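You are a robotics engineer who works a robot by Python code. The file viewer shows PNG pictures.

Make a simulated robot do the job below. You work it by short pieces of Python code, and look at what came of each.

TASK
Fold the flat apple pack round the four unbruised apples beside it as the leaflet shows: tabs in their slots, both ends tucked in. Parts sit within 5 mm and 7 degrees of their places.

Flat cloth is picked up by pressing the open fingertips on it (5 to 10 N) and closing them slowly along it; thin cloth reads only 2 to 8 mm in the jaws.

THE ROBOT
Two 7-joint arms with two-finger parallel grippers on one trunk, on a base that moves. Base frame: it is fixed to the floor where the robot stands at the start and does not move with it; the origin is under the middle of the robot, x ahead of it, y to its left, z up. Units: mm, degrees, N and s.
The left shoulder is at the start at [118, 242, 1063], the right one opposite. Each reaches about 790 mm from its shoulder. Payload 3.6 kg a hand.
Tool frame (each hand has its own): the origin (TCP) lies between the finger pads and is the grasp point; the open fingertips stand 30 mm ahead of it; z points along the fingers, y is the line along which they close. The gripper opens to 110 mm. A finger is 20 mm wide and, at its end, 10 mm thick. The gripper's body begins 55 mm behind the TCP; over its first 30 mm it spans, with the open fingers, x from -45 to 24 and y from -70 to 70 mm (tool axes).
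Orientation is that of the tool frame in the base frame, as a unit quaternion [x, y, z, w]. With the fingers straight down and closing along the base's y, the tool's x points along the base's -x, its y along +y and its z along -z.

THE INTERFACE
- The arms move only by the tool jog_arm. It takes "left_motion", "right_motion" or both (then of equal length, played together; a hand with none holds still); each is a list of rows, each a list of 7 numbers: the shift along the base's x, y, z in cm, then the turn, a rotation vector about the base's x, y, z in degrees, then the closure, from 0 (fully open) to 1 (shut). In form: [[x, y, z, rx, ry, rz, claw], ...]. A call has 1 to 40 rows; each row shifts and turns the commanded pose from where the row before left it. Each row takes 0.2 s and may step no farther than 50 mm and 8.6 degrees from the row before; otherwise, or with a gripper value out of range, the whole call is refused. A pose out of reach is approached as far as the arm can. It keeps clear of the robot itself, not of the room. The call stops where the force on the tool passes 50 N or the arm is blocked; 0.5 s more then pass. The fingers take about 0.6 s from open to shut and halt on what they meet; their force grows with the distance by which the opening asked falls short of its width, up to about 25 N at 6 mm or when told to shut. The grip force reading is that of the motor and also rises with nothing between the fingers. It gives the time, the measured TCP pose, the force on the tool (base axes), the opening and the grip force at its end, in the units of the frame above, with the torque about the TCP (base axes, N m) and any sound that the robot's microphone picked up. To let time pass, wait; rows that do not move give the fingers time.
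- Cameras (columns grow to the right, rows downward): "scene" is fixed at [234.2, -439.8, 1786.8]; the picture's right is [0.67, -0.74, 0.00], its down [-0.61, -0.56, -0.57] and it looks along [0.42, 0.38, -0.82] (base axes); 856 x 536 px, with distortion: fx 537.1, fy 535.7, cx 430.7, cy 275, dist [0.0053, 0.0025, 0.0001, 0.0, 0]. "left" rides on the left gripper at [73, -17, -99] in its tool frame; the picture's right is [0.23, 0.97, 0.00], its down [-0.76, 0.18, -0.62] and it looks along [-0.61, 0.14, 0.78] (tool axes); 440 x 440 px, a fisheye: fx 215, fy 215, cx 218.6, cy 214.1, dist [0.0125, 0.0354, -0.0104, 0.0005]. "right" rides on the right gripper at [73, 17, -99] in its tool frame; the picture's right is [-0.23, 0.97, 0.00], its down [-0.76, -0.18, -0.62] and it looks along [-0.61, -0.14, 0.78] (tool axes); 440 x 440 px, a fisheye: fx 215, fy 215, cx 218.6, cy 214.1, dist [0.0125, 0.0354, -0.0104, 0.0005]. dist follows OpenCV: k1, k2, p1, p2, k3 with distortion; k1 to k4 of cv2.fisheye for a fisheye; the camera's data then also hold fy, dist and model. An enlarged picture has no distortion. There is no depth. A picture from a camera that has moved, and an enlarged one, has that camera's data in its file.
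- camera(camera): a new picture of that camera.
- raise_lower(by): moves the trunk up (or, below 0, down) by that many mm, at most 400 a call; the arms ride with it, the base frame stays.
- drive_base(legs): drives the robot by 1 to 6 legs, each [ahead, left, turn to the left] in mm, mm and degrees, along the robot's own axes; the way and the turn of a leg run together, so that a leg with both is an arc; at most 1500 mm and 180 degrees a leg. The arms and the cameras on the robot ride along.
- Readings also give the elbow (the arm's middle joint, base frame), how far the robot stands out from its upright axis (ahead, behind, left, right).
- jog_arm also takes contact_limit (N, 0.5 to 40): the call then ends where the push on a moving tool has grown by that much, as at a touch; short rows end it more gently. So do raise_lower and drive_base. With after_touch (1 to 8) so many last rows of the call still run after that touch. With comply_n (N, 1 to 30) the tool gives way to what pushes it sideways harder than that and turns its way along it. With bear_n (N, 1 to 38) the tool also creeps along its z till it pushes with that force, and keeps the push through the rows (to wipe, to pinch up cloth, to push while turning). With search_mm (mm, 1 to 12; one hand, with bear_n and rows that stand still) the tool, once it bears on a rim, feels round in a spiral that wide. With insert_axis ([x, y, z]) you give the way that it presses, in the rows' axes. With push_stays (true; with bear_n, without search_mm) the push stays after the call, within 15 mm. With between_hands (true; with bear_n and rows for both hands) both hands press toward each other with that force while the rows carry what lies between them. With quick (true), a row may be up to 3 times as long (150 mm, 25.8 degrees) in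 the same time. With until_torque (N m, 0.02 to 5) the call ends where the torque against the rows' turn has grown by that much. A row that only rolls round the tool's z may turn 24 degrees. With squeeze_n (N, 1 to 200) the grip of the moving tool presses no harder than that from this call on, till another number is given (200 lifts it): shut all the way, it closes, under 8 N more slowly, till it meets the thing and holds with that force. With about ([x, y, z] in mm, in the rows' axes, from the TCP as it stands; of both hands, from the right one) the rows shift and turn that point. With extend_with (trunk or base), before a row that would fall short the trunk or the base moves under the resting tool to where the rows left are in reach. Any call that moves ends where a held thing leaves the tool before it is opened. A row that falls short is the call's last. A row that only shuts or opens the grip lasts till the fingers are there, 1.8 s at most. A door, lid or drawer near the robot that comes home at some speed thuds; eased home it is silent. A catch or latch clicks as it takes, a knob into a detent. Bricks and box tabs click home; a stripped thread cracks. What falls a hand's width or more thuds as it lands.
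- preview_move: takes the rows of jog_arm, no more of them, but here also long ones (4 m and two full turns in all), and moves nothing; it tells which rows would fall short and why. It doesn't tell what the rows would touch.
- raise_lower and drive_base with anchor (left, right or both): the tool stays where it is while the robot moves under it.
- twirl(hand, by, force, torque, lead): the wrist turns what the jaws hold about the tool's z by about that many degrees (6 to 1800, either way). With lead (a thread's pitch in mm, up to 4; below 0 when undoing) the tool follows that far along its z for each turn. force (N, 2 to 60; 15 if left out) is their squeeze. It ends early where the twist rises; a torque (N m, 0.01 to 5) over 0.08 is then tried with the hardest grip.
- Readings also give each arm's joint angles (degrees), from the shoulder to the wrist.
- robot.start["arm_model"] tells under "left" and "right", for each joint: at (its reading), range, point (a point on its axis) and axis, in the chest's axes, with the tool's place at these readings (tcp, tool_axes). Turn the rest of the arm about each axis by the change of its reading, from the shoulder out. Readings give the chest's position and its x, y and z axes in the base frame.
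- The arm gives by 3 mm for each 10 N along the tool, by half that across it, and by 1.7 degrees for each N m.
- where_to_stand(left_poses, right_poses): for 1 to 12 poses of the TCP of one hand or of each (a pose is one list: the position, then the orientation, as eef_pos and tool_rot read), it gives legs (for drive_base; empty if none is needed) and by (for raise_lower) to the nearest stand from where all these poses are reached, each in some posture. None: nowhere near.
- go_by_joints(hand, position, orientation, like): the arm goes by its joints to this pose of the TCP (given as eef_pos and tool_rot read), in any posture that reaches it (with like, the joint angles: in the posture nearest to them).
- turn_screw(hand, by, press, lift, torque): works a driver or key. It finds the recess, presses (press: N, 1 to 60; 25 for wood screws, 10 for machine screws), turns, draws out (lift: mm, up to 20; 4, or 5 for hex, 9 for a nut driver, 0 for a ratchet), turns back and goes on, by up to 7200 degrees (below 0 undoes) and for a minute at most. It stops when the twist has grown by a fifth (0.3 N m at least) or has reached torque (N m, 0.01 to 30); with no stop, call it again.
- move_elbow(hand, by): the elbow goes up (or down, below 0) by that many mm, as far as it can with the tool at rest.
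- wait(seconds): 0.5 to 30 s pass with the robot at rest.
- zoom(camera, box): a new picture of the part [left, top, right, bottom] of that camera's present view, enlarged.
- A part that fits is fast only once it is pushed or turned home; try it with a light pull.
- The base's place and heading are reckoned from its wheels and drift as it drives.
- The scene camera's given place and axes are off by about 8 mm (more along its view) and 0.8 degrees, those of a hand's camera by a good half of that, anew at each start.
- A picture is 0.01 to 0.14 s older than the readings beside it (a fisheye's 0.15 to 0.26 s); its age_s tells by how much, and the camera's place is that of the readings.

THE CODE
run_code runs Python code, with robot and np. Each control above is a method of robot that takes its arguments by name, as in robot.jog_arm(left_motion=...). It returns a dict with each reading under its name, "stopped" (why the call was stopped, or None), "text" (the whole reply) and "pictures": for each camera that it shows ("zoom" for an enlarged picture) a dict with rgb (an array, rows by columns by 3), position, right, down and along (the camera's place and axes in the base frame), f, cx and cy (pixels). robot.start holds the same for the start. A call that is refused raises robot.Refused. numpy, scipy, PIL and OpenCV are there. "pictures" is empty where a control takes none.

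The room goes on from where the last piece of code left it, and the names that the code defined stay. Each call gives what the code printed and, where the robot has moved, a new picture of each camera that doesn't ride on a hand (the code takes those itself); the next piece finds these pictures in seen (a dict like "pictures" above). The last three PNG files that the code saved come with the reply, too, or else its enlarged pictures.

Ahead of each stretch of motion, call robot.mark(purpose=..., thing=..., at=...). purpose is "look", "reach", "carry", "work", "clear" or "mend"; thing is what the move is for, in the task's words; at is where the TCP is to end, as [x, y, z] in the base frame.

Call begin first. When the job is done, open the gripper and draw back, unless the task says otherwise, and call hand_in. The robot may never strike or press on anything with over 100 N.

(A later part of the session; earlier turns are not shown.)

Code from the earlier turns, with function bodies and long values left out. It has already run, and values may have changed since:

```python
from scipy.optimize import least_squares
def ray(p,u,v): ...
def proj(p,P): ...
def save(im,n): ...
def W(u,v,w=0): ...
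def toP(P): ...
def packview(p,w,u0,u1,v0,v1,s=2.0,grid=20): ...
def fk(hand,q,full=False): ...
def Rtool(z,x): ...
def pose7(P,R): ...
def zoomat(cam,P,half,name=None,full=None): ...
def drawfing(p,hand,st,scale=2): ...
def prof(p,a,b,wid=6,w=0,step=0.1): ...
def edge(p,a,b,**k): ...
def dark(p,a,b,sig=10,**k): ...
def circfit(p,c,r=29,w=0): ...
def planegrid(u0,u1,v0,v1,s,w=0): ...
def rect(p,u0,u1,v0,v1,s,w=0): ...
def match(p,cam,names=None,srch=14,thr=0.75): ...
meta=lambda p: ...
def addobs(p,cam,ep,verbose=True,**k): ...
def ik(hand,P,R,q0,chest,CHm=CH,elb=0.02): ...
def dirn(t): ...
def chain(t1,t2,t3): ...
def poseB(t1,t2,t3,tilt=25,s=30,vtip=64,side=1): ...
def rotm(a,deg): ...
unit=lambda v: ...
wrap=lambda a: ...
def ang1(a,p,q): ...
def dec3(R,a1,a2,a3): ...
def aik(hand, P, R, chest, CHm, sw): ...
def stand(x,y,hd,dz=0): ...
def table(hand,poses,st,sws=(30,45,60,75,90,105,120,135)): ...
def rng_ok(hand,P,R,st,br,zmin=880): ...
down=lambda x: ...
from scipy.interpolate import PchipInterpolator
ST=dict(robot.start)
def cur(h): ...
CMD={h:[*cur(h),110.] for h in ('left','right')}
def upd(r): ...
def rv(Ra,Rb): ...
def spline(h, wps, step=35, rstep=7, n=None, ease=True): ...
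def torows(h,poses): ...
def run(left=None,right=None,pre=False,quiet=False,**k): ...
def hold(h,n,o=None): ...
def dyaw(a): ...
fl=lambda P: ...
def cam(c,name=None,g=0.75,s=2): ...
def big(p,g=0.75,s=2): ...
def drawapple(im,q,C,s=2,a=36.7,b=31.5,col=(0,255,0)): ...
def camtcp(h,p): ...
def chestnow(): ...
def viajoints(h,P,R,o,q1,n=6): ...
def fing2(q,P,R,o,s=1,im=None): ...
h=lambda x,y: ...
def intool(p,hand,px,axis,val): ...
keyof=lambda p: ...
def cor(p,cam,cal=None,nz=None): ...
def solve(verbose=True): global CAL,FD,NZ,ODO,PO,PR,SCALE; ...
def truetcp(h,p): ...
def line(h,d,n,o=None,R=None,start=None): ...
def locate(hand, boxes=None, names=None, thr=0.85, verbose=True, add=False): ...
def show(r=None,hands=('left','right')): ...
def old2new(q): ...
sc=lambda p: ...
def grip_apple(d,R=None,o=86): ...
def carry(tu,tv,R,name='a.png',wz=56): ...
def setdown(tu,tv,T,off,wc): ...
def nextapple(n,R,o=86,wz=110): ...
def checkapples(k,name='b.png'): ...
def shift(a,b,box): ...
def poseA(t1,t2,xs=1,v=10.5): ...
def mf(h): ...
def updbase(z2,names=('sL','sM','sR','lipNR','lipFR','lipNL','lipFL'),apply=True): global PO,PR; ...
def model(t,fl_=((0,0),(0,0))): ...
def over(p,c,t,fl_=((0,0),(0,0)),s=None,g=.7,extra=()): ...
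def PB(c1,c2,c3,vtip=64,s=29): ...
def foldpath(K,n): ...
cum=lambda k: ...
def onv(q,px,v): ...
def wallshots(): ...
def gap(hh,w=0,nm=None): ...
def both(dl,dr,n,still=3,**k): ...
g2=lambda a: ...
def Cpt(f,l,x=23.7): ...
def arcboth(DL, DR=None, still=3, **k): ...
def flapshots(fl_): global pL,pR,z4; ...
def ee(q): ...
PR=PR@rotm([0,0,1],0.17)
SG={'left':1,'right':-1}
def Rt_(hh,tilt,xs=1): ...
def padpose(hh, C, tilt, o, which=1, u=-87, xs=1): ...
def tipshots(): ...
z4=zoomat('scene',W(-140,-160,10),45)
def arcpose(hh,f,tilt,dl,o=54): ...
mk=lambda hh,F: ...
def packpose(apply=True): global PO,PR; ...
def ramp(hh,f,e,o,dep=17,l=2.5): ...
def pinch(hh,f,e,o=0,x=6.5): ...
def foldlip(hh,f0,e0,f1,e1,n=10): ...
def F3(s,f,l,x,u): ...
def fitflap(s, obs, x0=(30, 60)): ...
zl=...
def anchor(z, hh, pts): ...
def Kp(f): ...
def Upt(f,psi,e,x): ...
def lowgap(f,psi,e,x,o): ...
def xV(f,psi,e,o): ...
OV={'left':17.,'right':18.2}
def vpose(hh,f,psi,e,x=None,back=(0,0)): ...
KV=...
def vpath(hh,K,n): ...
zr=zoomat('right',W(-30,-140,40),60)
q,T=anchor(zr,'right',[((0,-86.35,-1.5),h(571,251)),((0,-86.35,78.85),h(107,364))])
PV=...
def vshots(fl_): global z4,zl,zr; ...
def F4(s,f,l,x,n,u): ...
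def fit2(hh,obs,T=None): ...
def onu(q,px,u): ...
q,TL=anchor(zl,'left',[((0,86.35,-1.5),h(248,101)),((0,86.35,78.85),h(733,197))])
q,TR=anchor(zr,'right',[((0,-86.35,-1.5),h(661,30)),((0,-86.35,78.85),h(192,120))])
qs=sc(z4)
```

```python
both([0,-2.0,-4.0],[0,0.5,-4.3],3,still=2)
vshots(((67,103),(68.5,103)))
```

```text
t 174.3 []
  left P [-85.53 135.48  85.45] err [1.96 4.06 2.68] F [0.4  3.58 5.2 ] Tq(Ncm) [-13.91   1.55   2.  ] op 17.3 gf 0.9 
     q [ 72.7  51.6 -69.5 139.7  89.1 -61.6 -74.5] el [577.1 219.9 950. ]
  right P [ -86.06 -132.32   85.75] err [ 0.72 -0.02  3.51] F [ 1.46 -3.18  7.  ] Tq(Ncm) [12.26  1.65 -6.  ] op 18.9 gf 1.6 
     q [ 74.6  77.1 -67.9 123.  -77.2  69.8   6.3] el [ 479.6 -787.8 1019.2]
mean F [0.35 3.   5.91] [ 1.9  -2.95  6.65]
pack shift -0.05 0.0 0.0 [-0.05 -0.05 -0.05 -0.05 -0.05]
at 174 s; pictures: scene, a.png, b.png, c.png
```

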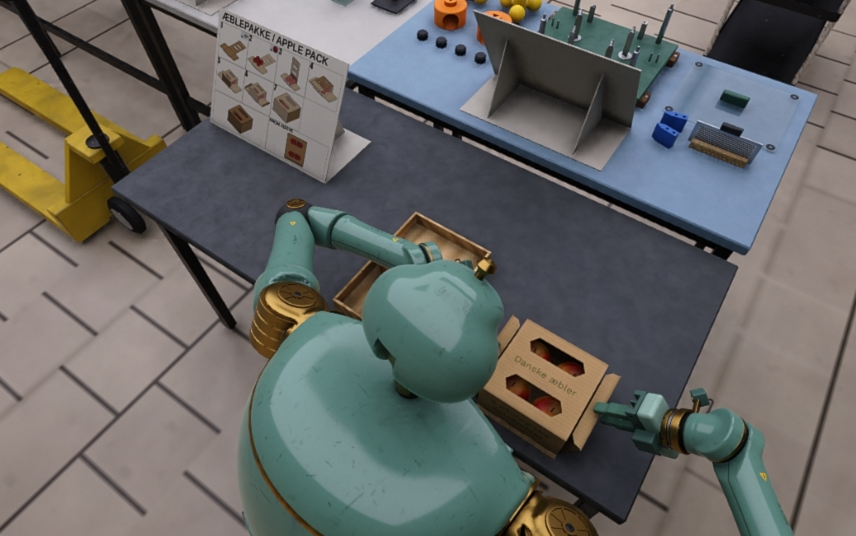

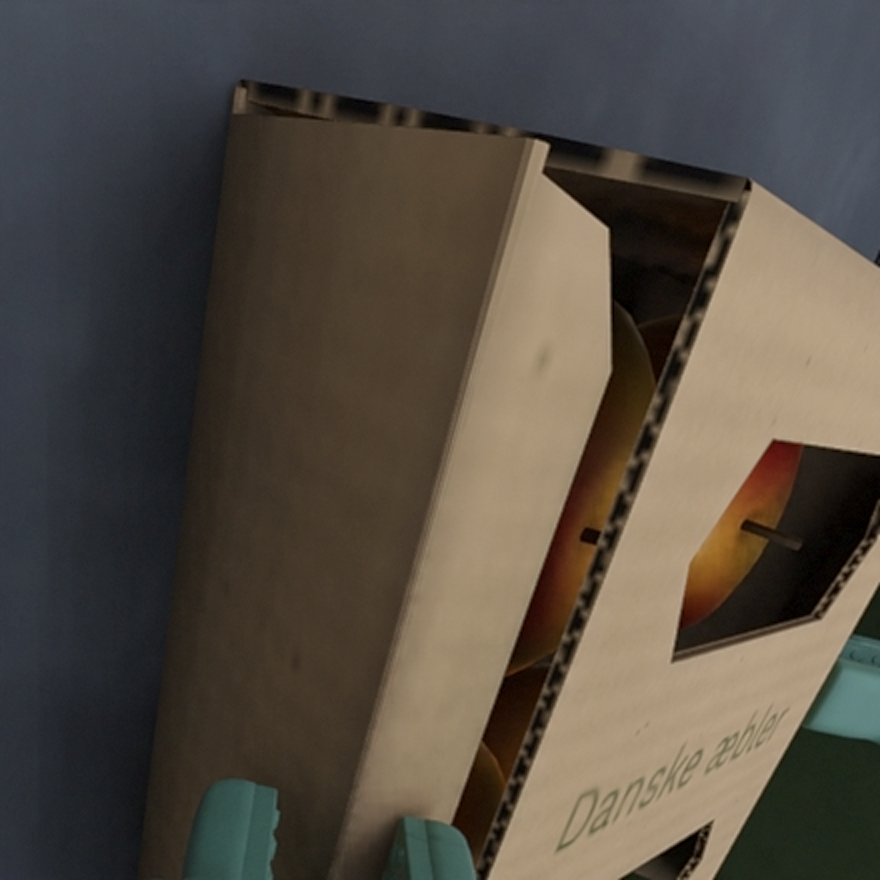

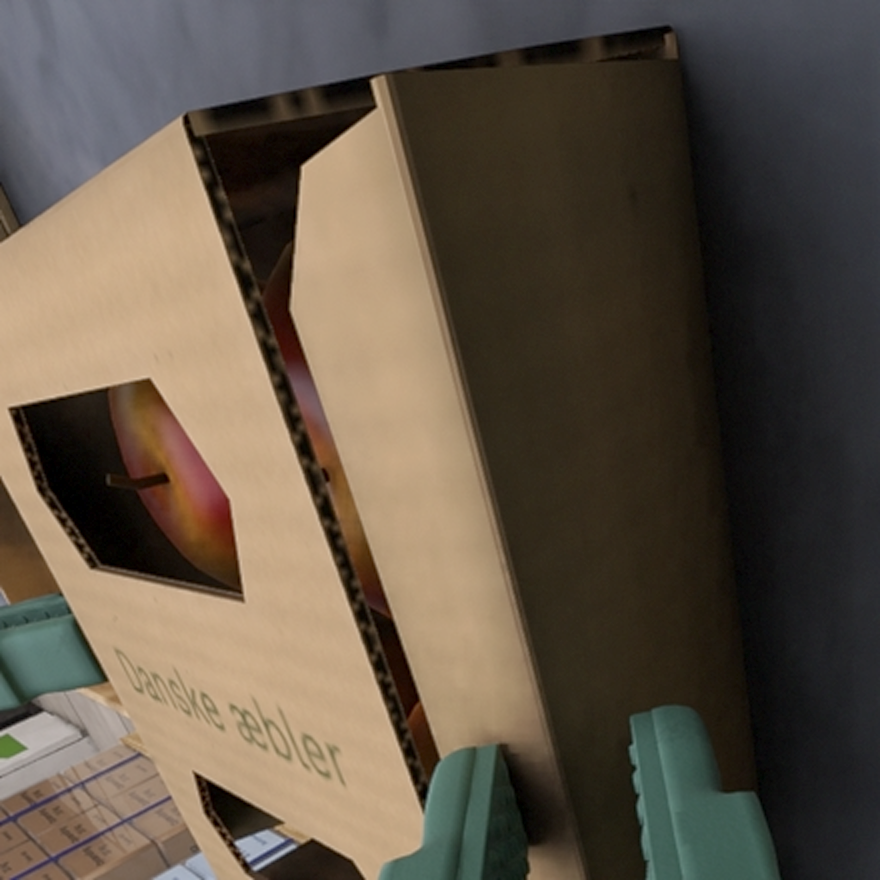

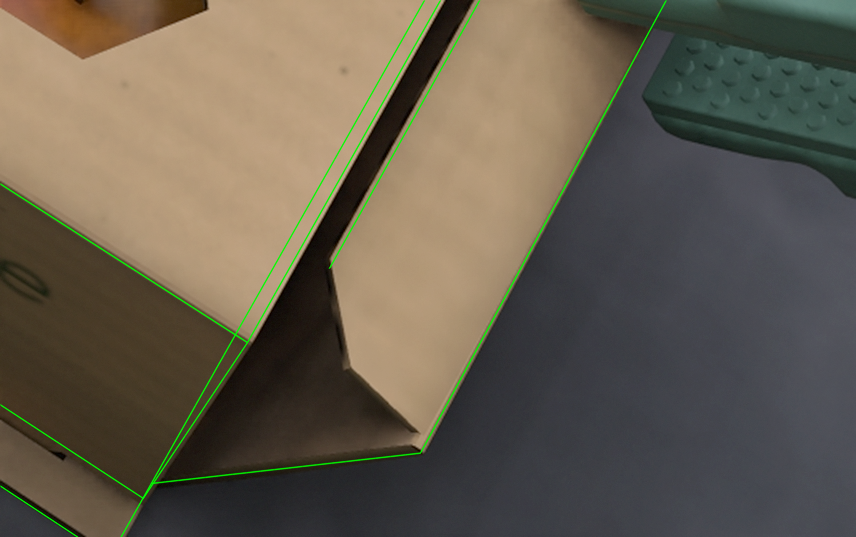

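```python
q,TL=anchor(zl,'left',[((0,86.35,-1.5),h(241,89)),((0,86.35,78.85),h(739,190))]);aL=fit2('left',[(q,h(537,140),0,1,-3.3),(q,h(610,370),23.7,1.5,-18.7)],TL)
q,TR=anchor(zr,'right',[((0,-86.35,-1.5),h(671,34)),((0,-86.35,78.85),h(195,123))]);aR=fit2('right',[(q,h(381,76),0,1,-3.3),(q,h(290,312),23.7,1.5,-18.7)],TR)
qs=sc(z4);fit2('right',[(qs,(418-2,447),0,0,-170.4),(qs,(332-2,263),23.7,1.5,-155)],TR)
```

```text
left shift [-1.03 -2.17 -1.63] res [-0. -0.  0. -0.  0. -0.] TCP-cmd [-0.77  1.15  3.06]
  flap,lip [ 67.46 105.41] res [-1.   2.3  0.2 -0.5] tip top [92.76 74.6 ]
  U [104.43  72.3 ] x,n 11.83809884268078 0.6667927318620087 Lw [115.95  59.4 ] gap 2.4965672172788516
right shift [-1.36  1.2   0.56] res [-0.  0.  0.  0. -0. -0.] TCP-cmd [-0.71 -0.3   4.04]
  flap,lip [68.87 97.9 ] res [ 1.   2.4 -0.5 -1.8] tip top [91.6  77.77]
  U [103.93  73.36] x,n 10.6878911969568 0.029352701576827372 Lw [116.51  59.25] gap 4.730567531187444
  flap,lip [ 69.14 101.04] res [-0.3  2.  -0.5 -1.1] tip top [90.88 76.53]
  U [103.93  73.36] x,n 10.297991802759974 0.5936214306946145 Lw [116.51  59.25] gap 5.0580031240498675
at 174 s; pictures: none, as the robot has not moved
```

```python
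def tipcmd(hh,which):
    P,R,o=CMD[hh];s=SG[hh];y=R[:,1]*np.sign(s*(PR.T@R[:,1])[1]);t=toP(P+R[:,2]*30+which*y*o/2);return t[1:]*[s,1],t[0]
U0={'left':np.array([104.4,72.3]),'right':np.array([103.9,73.35])};H=np.array([86.35,-1.5]);PV={}
for hh,dr,v1,e1 in (('left',0,91.7,34.5),('right',1.3,91.0,29.5)):
    Uc,u=tipcmd(hh,-1);r=np.linalg.norm(U0[hh]-H)-dr;P=[]
    for t in (0.03,.2,.4,.6,.8,.93,1,1,1):
        v=U0[hh][0]+(v1-U0[hh][0])*t;U=np.array([v,H[1]+np.sqrt(r*r-(v-H[0])**2)]);P.append(padpose(hh,Uc+U-U0[hh],90-(42+(e1-42)*t),OV[hh],which=-1,u=u))
    PV[hh]=P
run(**PV,contact_limit=8)
if not ST['stopped']: print(mf('left'),mf('right'))
vshots(((77,105),(78.5,104)))
```

```text
t 176.8 ["stopped in row 9 (right hand): the force on the tool changed by as much as was asked; the commanded pose now lies on the row's line, as far along as t"]
  left P [-86.55 125.03  82.85] err [0. 0. 0.] F [-2.07  2.14  0.4 ] Tq(Ncm) [ 0.11  0.99 -2.  ] op 18.4 gf 3.6 
     q [ 66.9  52.2 -67.8 138.5  85.8 -52.5 -81.8] el [567.9 224.5 934.4]
  right P [ -85.79 -123.99   77.95] err [0. 0. 0.] F [-1.29 -2.57 -1.  ] Tq(Ncm) [-6.3  -2.32  2.  ] op 20.4 gf 6.8 
     q [ 67.7  76.8 -67.1 119.6 -63.9  64.5  -5.4] el [ 476.5 -788.2 1008.3]
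pack shift 0.28 2.21 -0.09 [0.25 0.25 0.25 0.15 0.15]
at 177 s; pictures: scene, a.png, b.png, c.png
```

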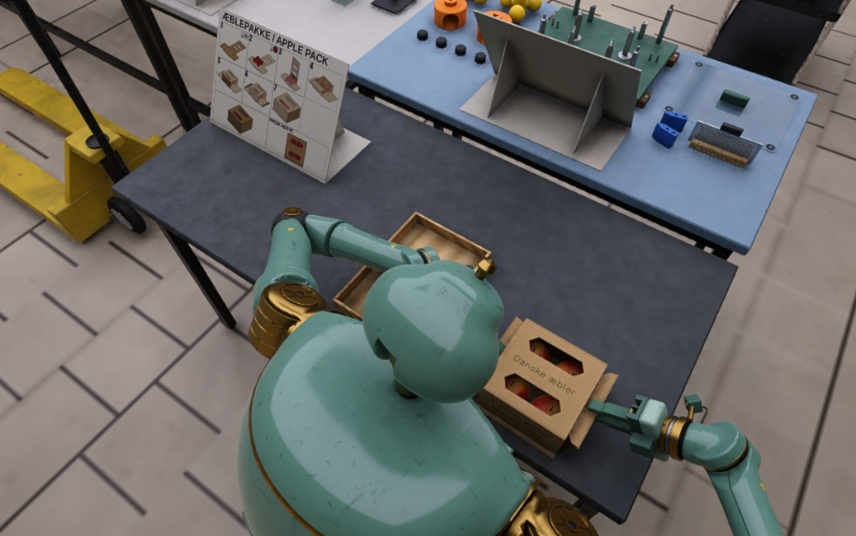

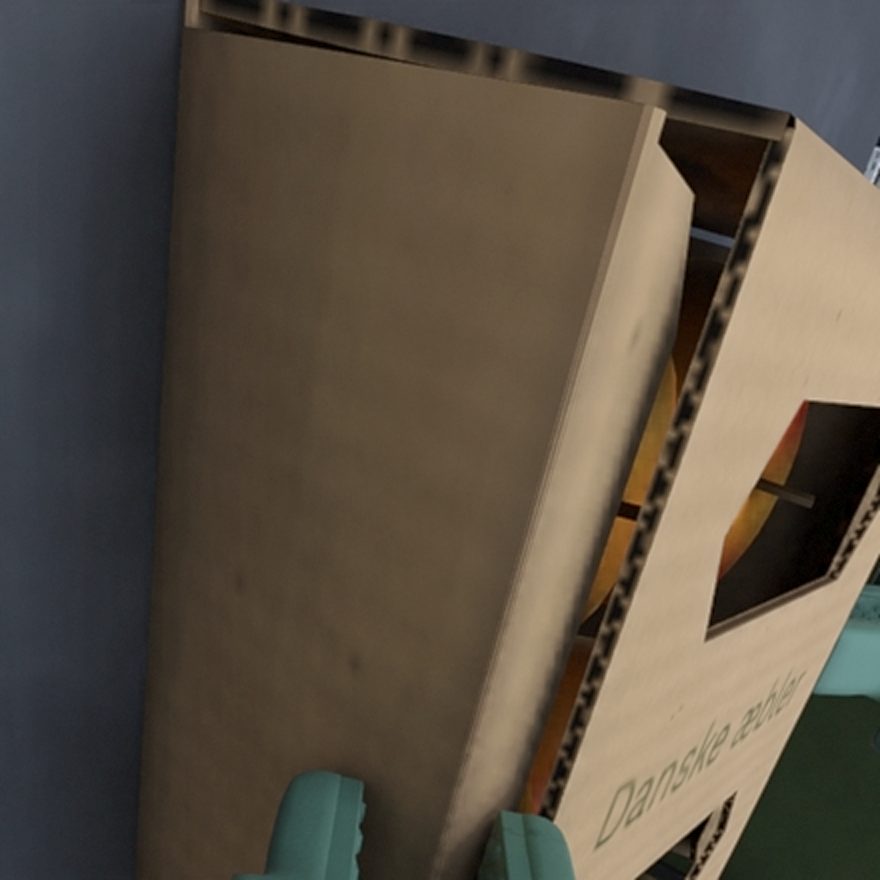

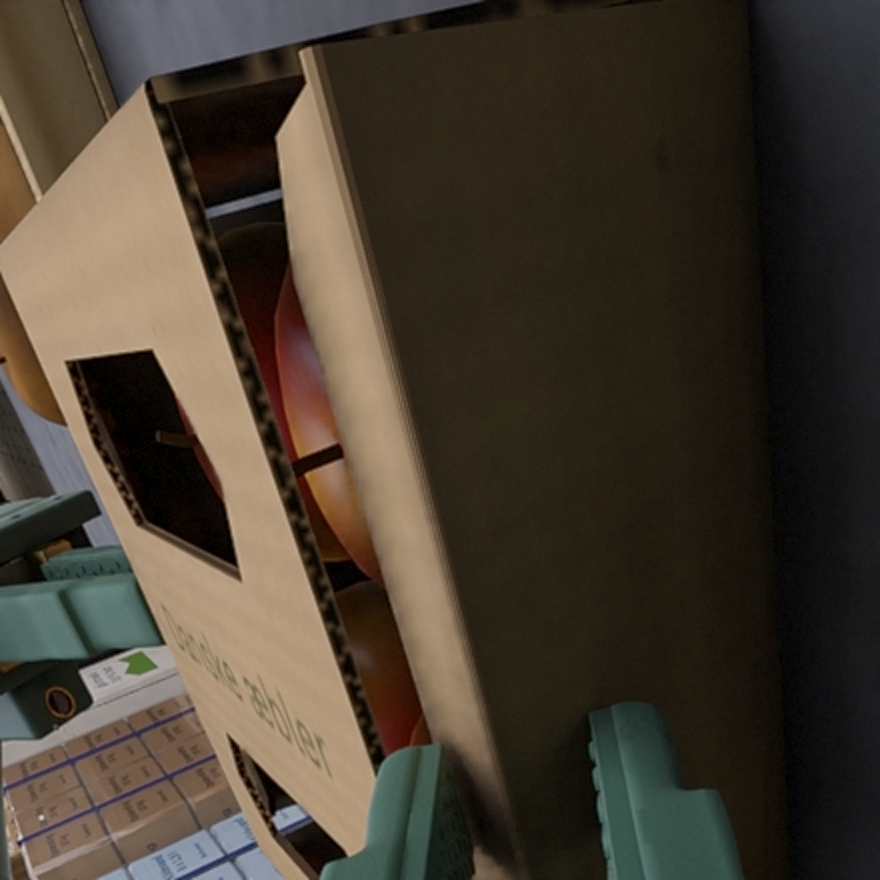

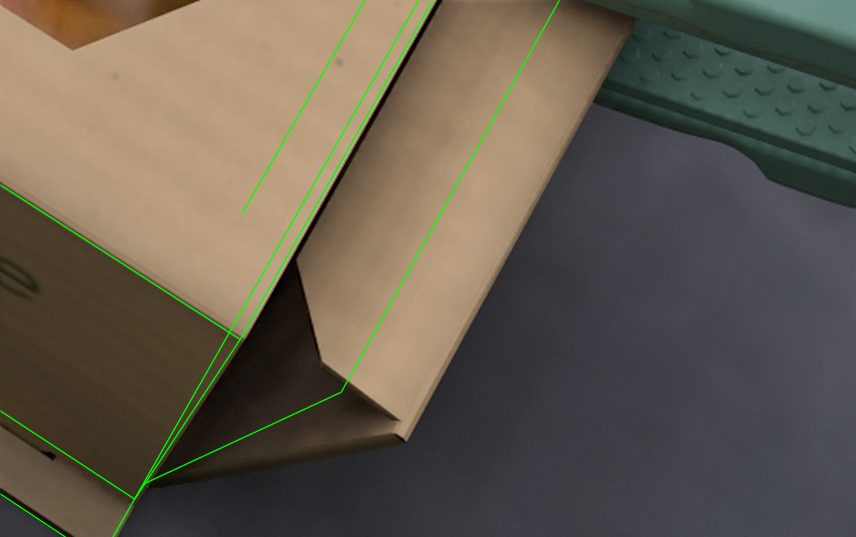

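```python
qs=sc(z4);fit2('right',[(qs,(402-2,437),0,0,-170.4),(qs,(297-2,261),23.7,1.5,-155)],cur('right')[0]+PR@[-1.5,0,0.3])
zl=zoomat('left',W(-30,95,45),80);zr=zoomat('right',W(-30,-95,45),80);save(big(zl,.6),'a.png');save(big(zr,.6),'b.png')
a=robot.zoom(camera='left',box=[175,150,275,250])['pictures']['zoom'];b=robot.zoom(camera='right',box=[165,135,265,235])['pictures']['zoom'];save(np.hstack([big(a,.6),big(b,.6)]),'c.png')
for hh in SG: print(np.degrees(np.arcsin(-cur(hh)[1][2,2])))
```

```text
flap,lip [ 70.99 118.24] res [-1.6  0.1  1.2  0.4] tip top [88.   69.55]
  U [95.37 71.56] x,n 16.103876660217814 2.311169094232494 Lw [105.86  54.07] gap -1.1593941632823253
34.6181785073306
30.95801727201747
at 177 s; pictures: a.png, b.png, c.png
```

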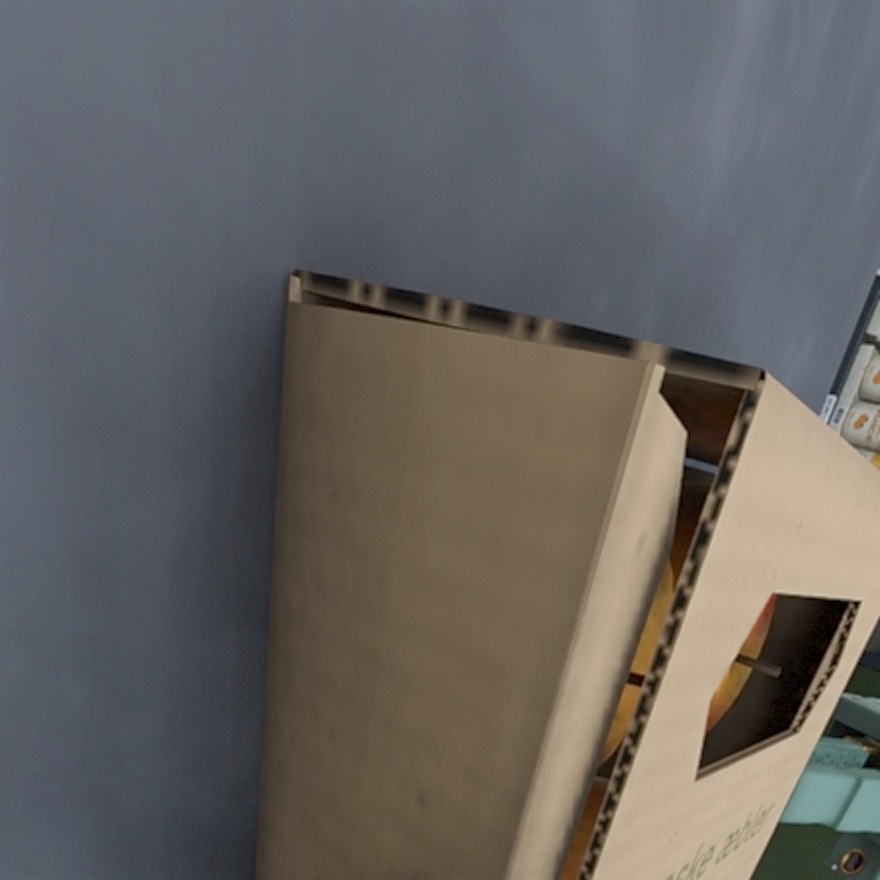

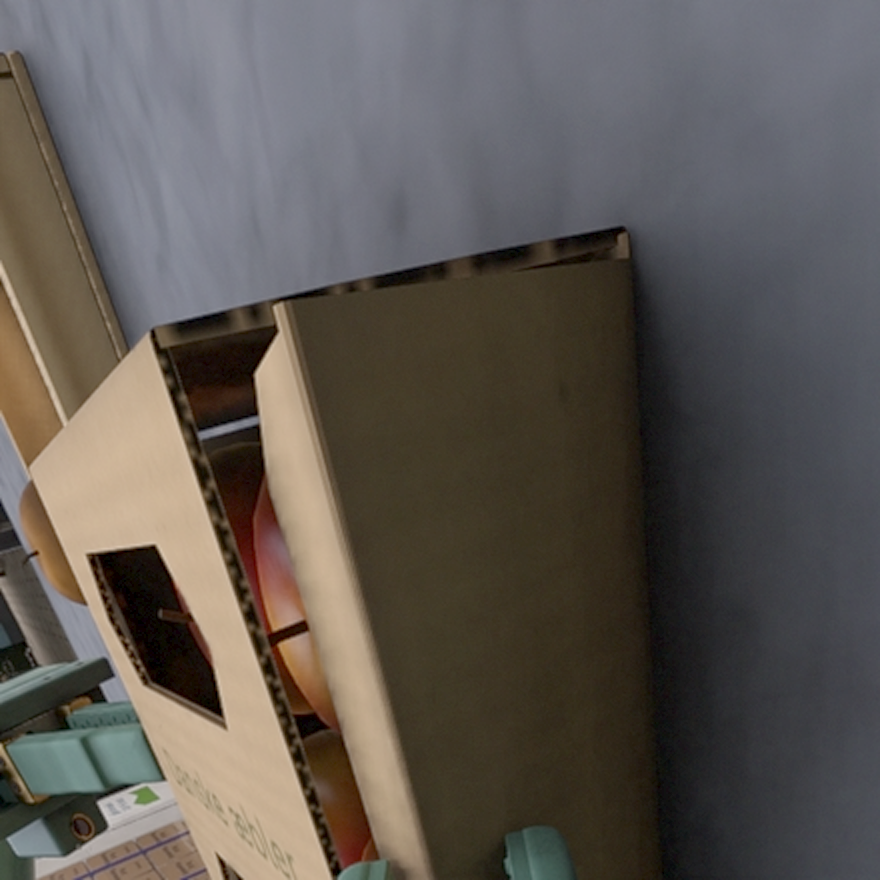

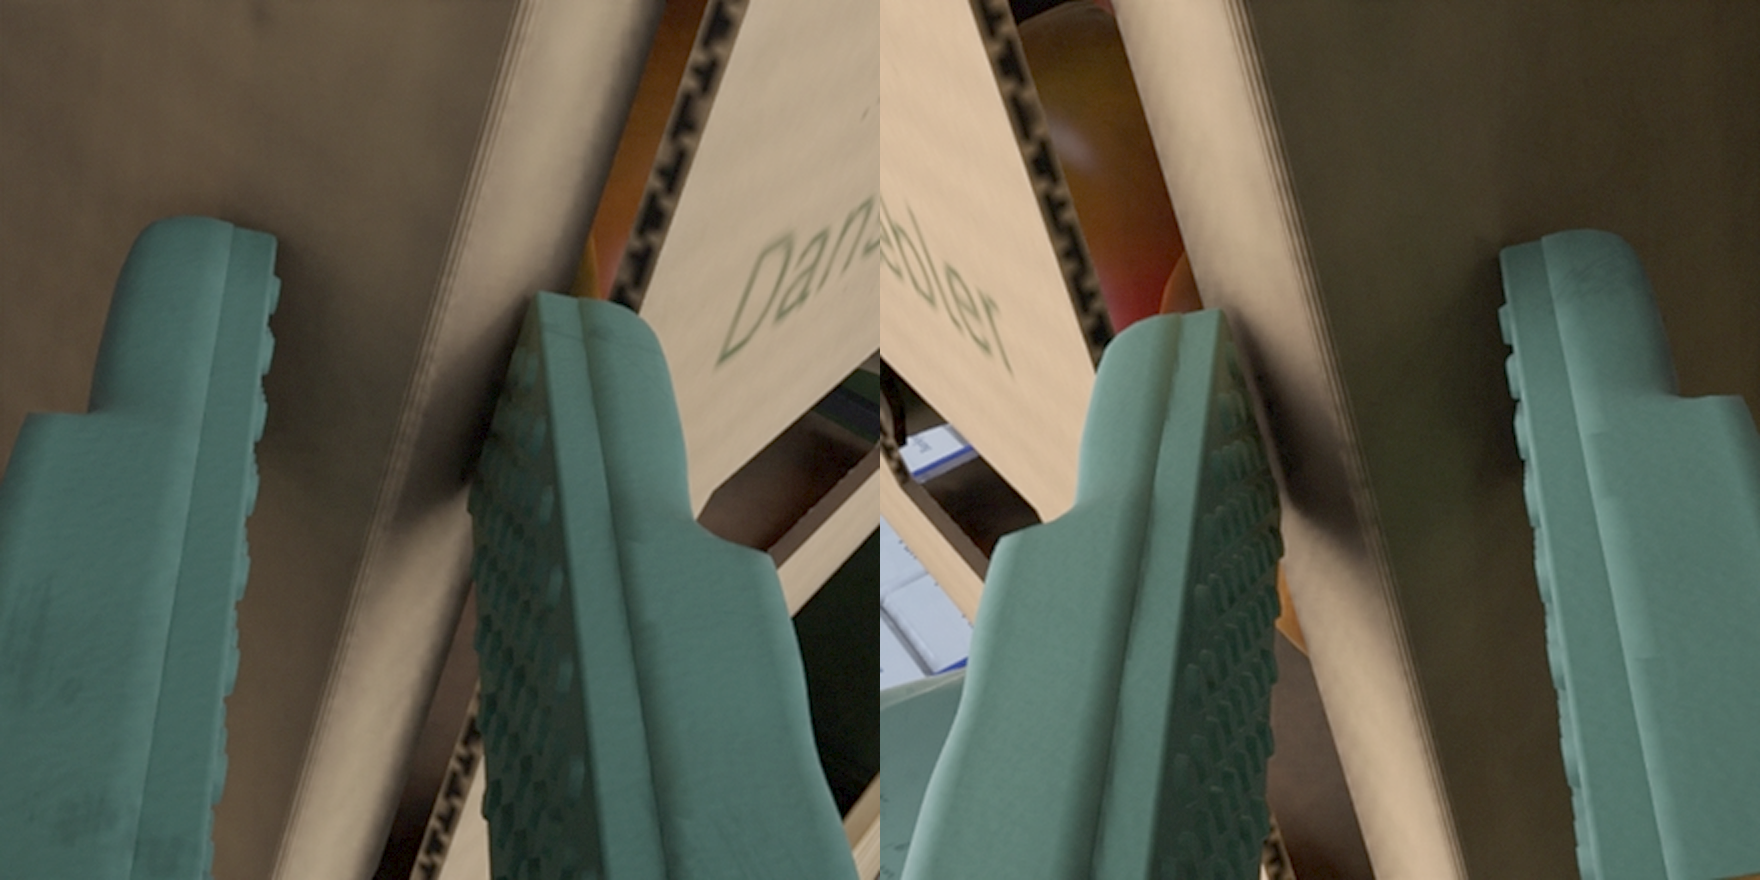

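```python
q,TL=anchor(zl,'left',[((0,86.35,-1.5),h(295,277)),((0,86.35,78.85),h(754,380))]);aL=fit2('left',[(q,h(655,363),0,1,-3.3),(q,h(674,545),23.7,1.5,-18.7),(q,h(688,432),14.2,1.5,-8.2)],TL)
q,TR=anchor(zr,'right',[((0,-86.35,-1.5),h(623,234)),((0,-86.35,78.85),h(162,337))]);aR=fit2('right',[(q,h(283,301),0,1,-3.3),(q,h(254,377),14.2,1.5,-8.2)],TR)
```

```text
left shift [-1.63 -1.96 -1.19] res [-0.2 -0.1  0.   0.2  0.  -0. ] TCP-cmd [-1.43 -2.16  0.48]
  flap,lip [ 75.  105.9] res [-1.   1.4  1.1 -0.8 -2.6  5.7] tip top [82.72 74.59]
  U [90.6  73.85] x,n 15.826069404428539 0.6452241560233223 Lw [101.06  58.71] gap -2.8812432854546857
right shift [-0.56 -1.11  0.06] res [-0.1 -0.  -0.   0.1  0.   0. ] TCP-cmd [-1.98 -0.63 -0.06]
  flap,lip [ 69.35 109.55] res [1.7 2.2 1.1 4.6] tip top [90.06 73.07]
  U [96.  71.2] x,n 17.719788768245042 -0.25411800415669233 Lw [106.5   53.71] gap -2.123065467372885
at 177 s; pictures: none, as the robot has not moved
```

```python
PV={}
for hh,L0_,L1_,os_ in (('left',(101.1,58.7),(95.4,59.9),(17,17,17,20.2,20.2,20.2,20.2)),('right',(106.2,53.9),(97.3,56.4),(18.2,21.5,21.5,21.5,21.5,21.5,21.5))):
    Lc,u=tipcmd(hh,1);e0=np.degrees(np.arcsin(-CMD[hh][1][2,2]))
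    PV[hh]=[padpose(hh,Lc+(np.array(L1_)-L0_)*t,90-(e0+(24-e0)*t),o,u=u) for t,o in zip((.2,.45,.7,.9,1,1,1),os_)]
run(**PV);print(mf('left'),mf('right'))
def vshots(fl_):
    global zl,zr,z4
    packpose();zl=zoomat('left',W(-30,95,45),80);zr=zoomat('right',W(-30,-95,45),80);z4=zoomat('scene',W(-130,-95,55),36)
    save(np.hstack([big(zl,.6),big(zr,.6)]),'a.png');save(over(z4,'scene',(90,180,270),fl_),'b.png')
    a=robot.zoom(camera='left',box=[160,135,290,265])['pictures']['zoom'];b=robot.zoom(camera='right',box=[150,120,280,250])['pictures']['zoom'];save(np.hstack([big(a,.6),big(b,.6)]),'c.png')
vshots(((80,100),(79,100)))
```

```text
t 178.4 []
  left P [-86.04 121.57  82.15] err [0.99 1.15 0.71] F [-0.9   4.63 -0.1 ] Tq(Ncm) [ 9.49  3.99 -1.  ] op 21.7 gf 0.8 
     q [ 58.7  54.8 -65.7 136.7  86.5 -37.7 -98. ] el [536.9 235.7 920.3]
  right P [ -85.61 -119.53   79.05] err [ 0.3  -0.1  -0.19] F [-0.12 -2.9   1.  ] Tq(Ncm) [-3.98  0.44  0.  ] op 21.9 gf 0.6 
     q [ 63.9  76.2 -66.1 117.9 -55.6  63.1 -12.6] el [ 474.9 -785.8 1002. ]
[-0.71  3.71 -0.35] [-0.07 -2.27  0.52]
pack shift 0.07 -0.19 -0.06 [ 0.05  0.05  0.05  0.05 -0.05]
at 178 s; pictures: scene, a.png, b.png, c.png
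```

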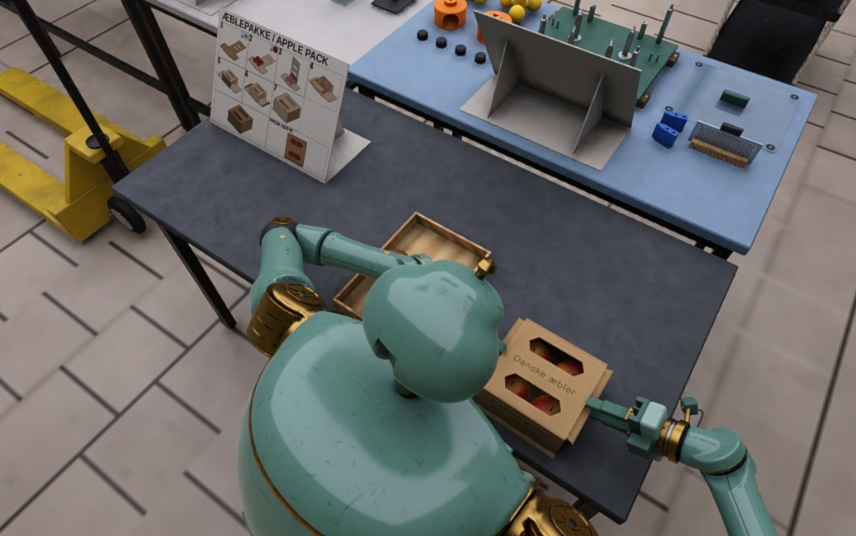

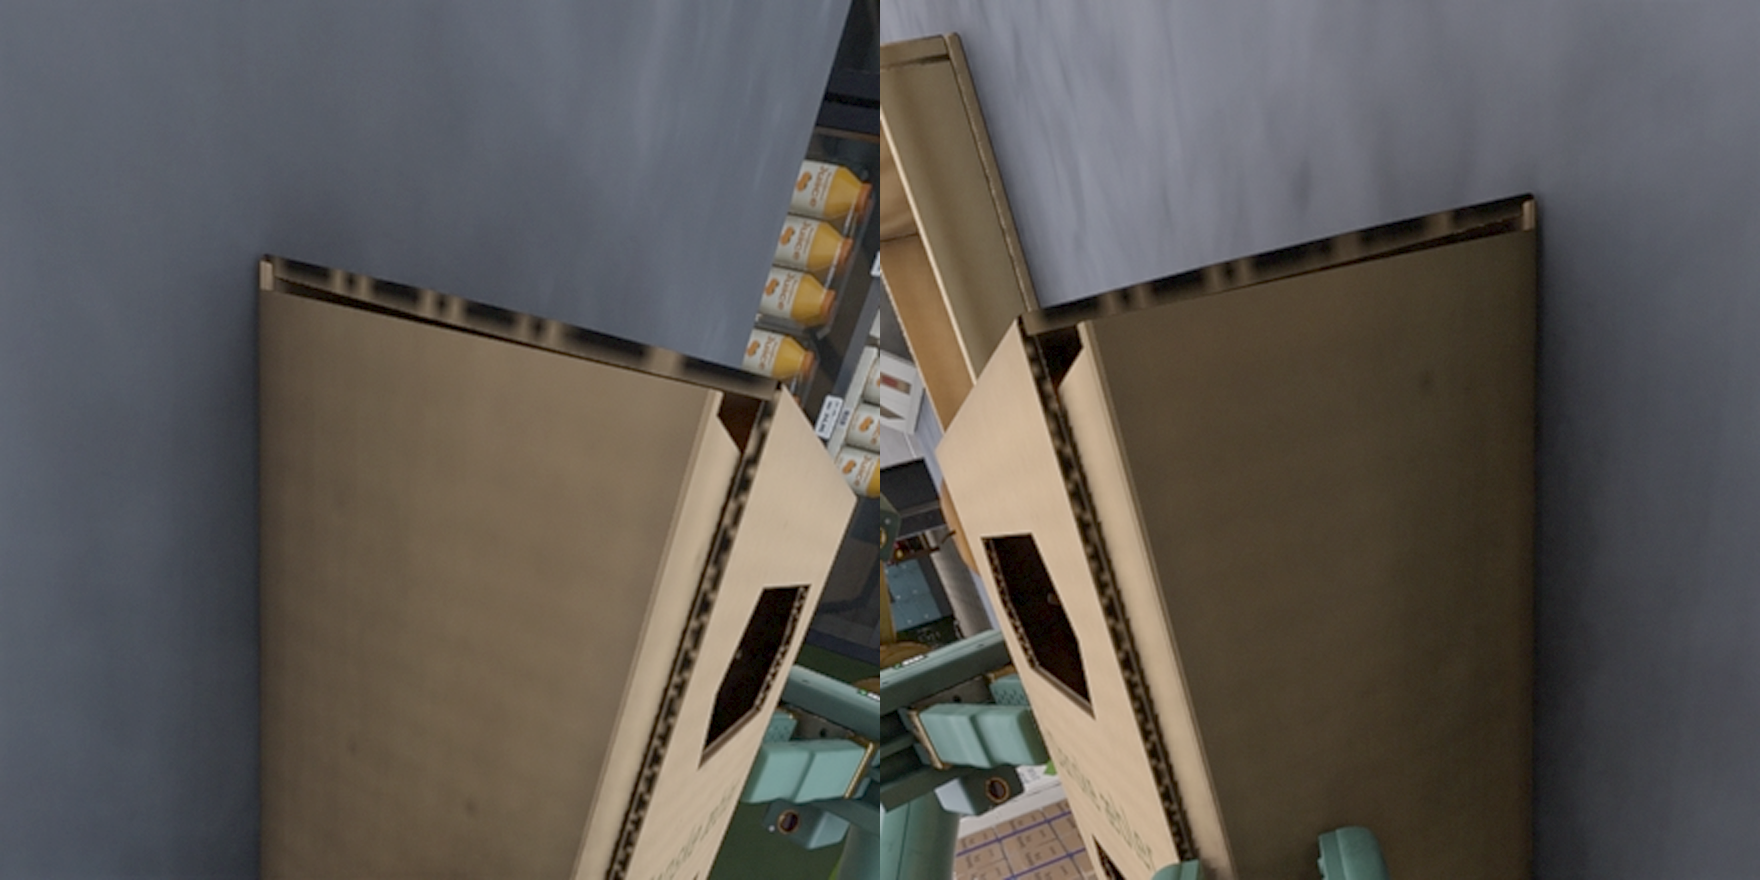

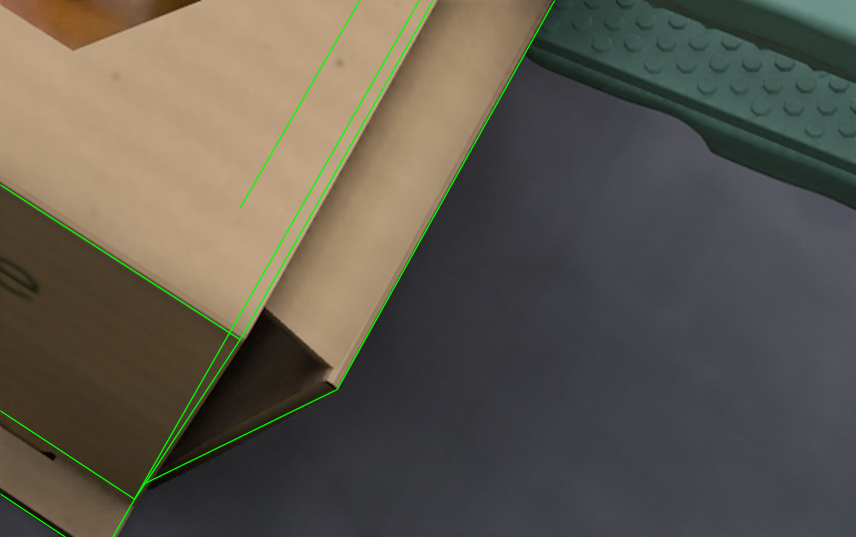

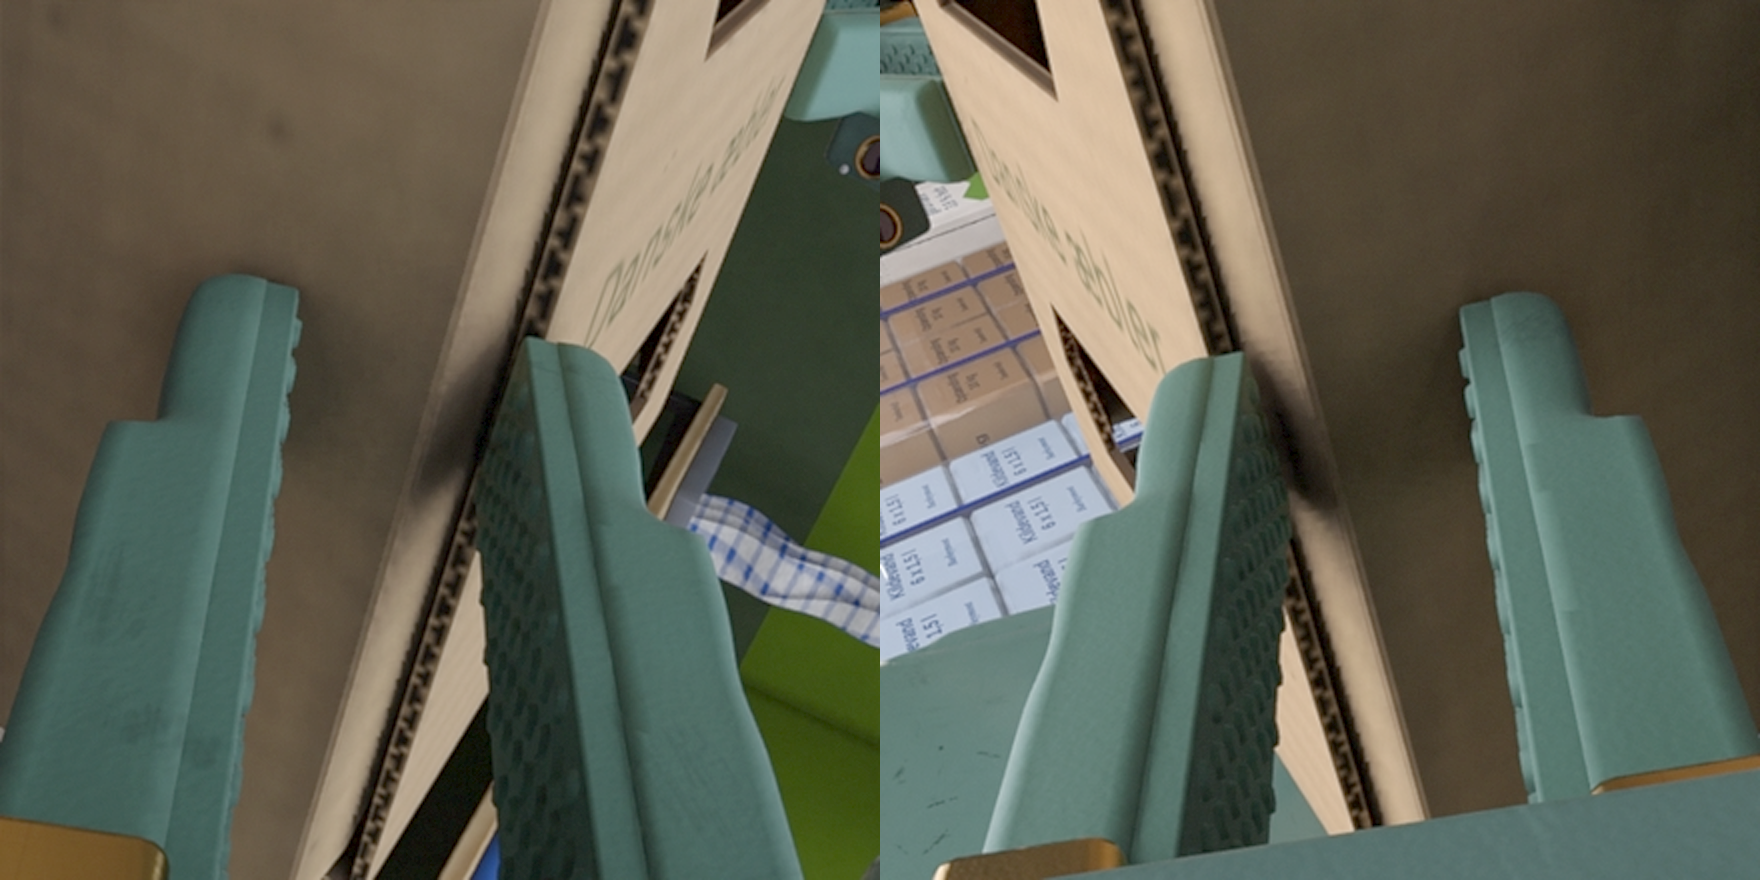

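```python
import inspect
for hh in ('left','right'):
    print(hh, tipcmd(hh,1), tipcmd(hh,-1), CMD[hh][2])
```

```text
left (array([97.22, 60.01]), np.float64(-87.21523927071253)) (array([89.01, 78.47]), np.float64(-87.20637674938354)) 20.2
right (array([96.29, 57.21]), np.float64(-85.87887261020555)) (array([87.55, 76.86]), np.float64(-85.88830549181823)) 21.5
at 178 s; pictures: none, as the robot has not moved
```

```python
vshots(((80,90),(79,90)))
print({k:v for k,v in ST.items() if 'joint' in k or 'elbow' in k or 'open' in k})
for hh in ('left','right'):
    P,R=cur(hh);print(hh,toP(P),toP(CMD[hh][0]))
```

```text
pack shift 0.05 -0.0 -0.0 [0.05 0.05 0.05 0.05 0.05]
{'left_opening': 21.7, 'left_joint angles': [58.7, 54.8, -65.7, 136.7, 86.5, -37.7, -98.0], 'left_elbow': [536.9, 235.7, 920.3], 'right_opening': 21.9, 'right_joint angles': [63.9, 76.2, -66.1, 117.9, -55.6, 63.1, -12.6], 'right_elbow': [474.9, -785.8, 1002.0], "left joints allow a turn about the tool's z of": [70.0, -270.0], "right joints allow a turn about the tool's z of": [190.0, -160.0]}
left [-86.3  121.67  82.15] [-87.29 120.52  81.44]
right [ -85.6  -119.42   79.05] [ -85.9  -119.33   79.24]
at 178 s; pictures: a.png, b.png, c.png
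```

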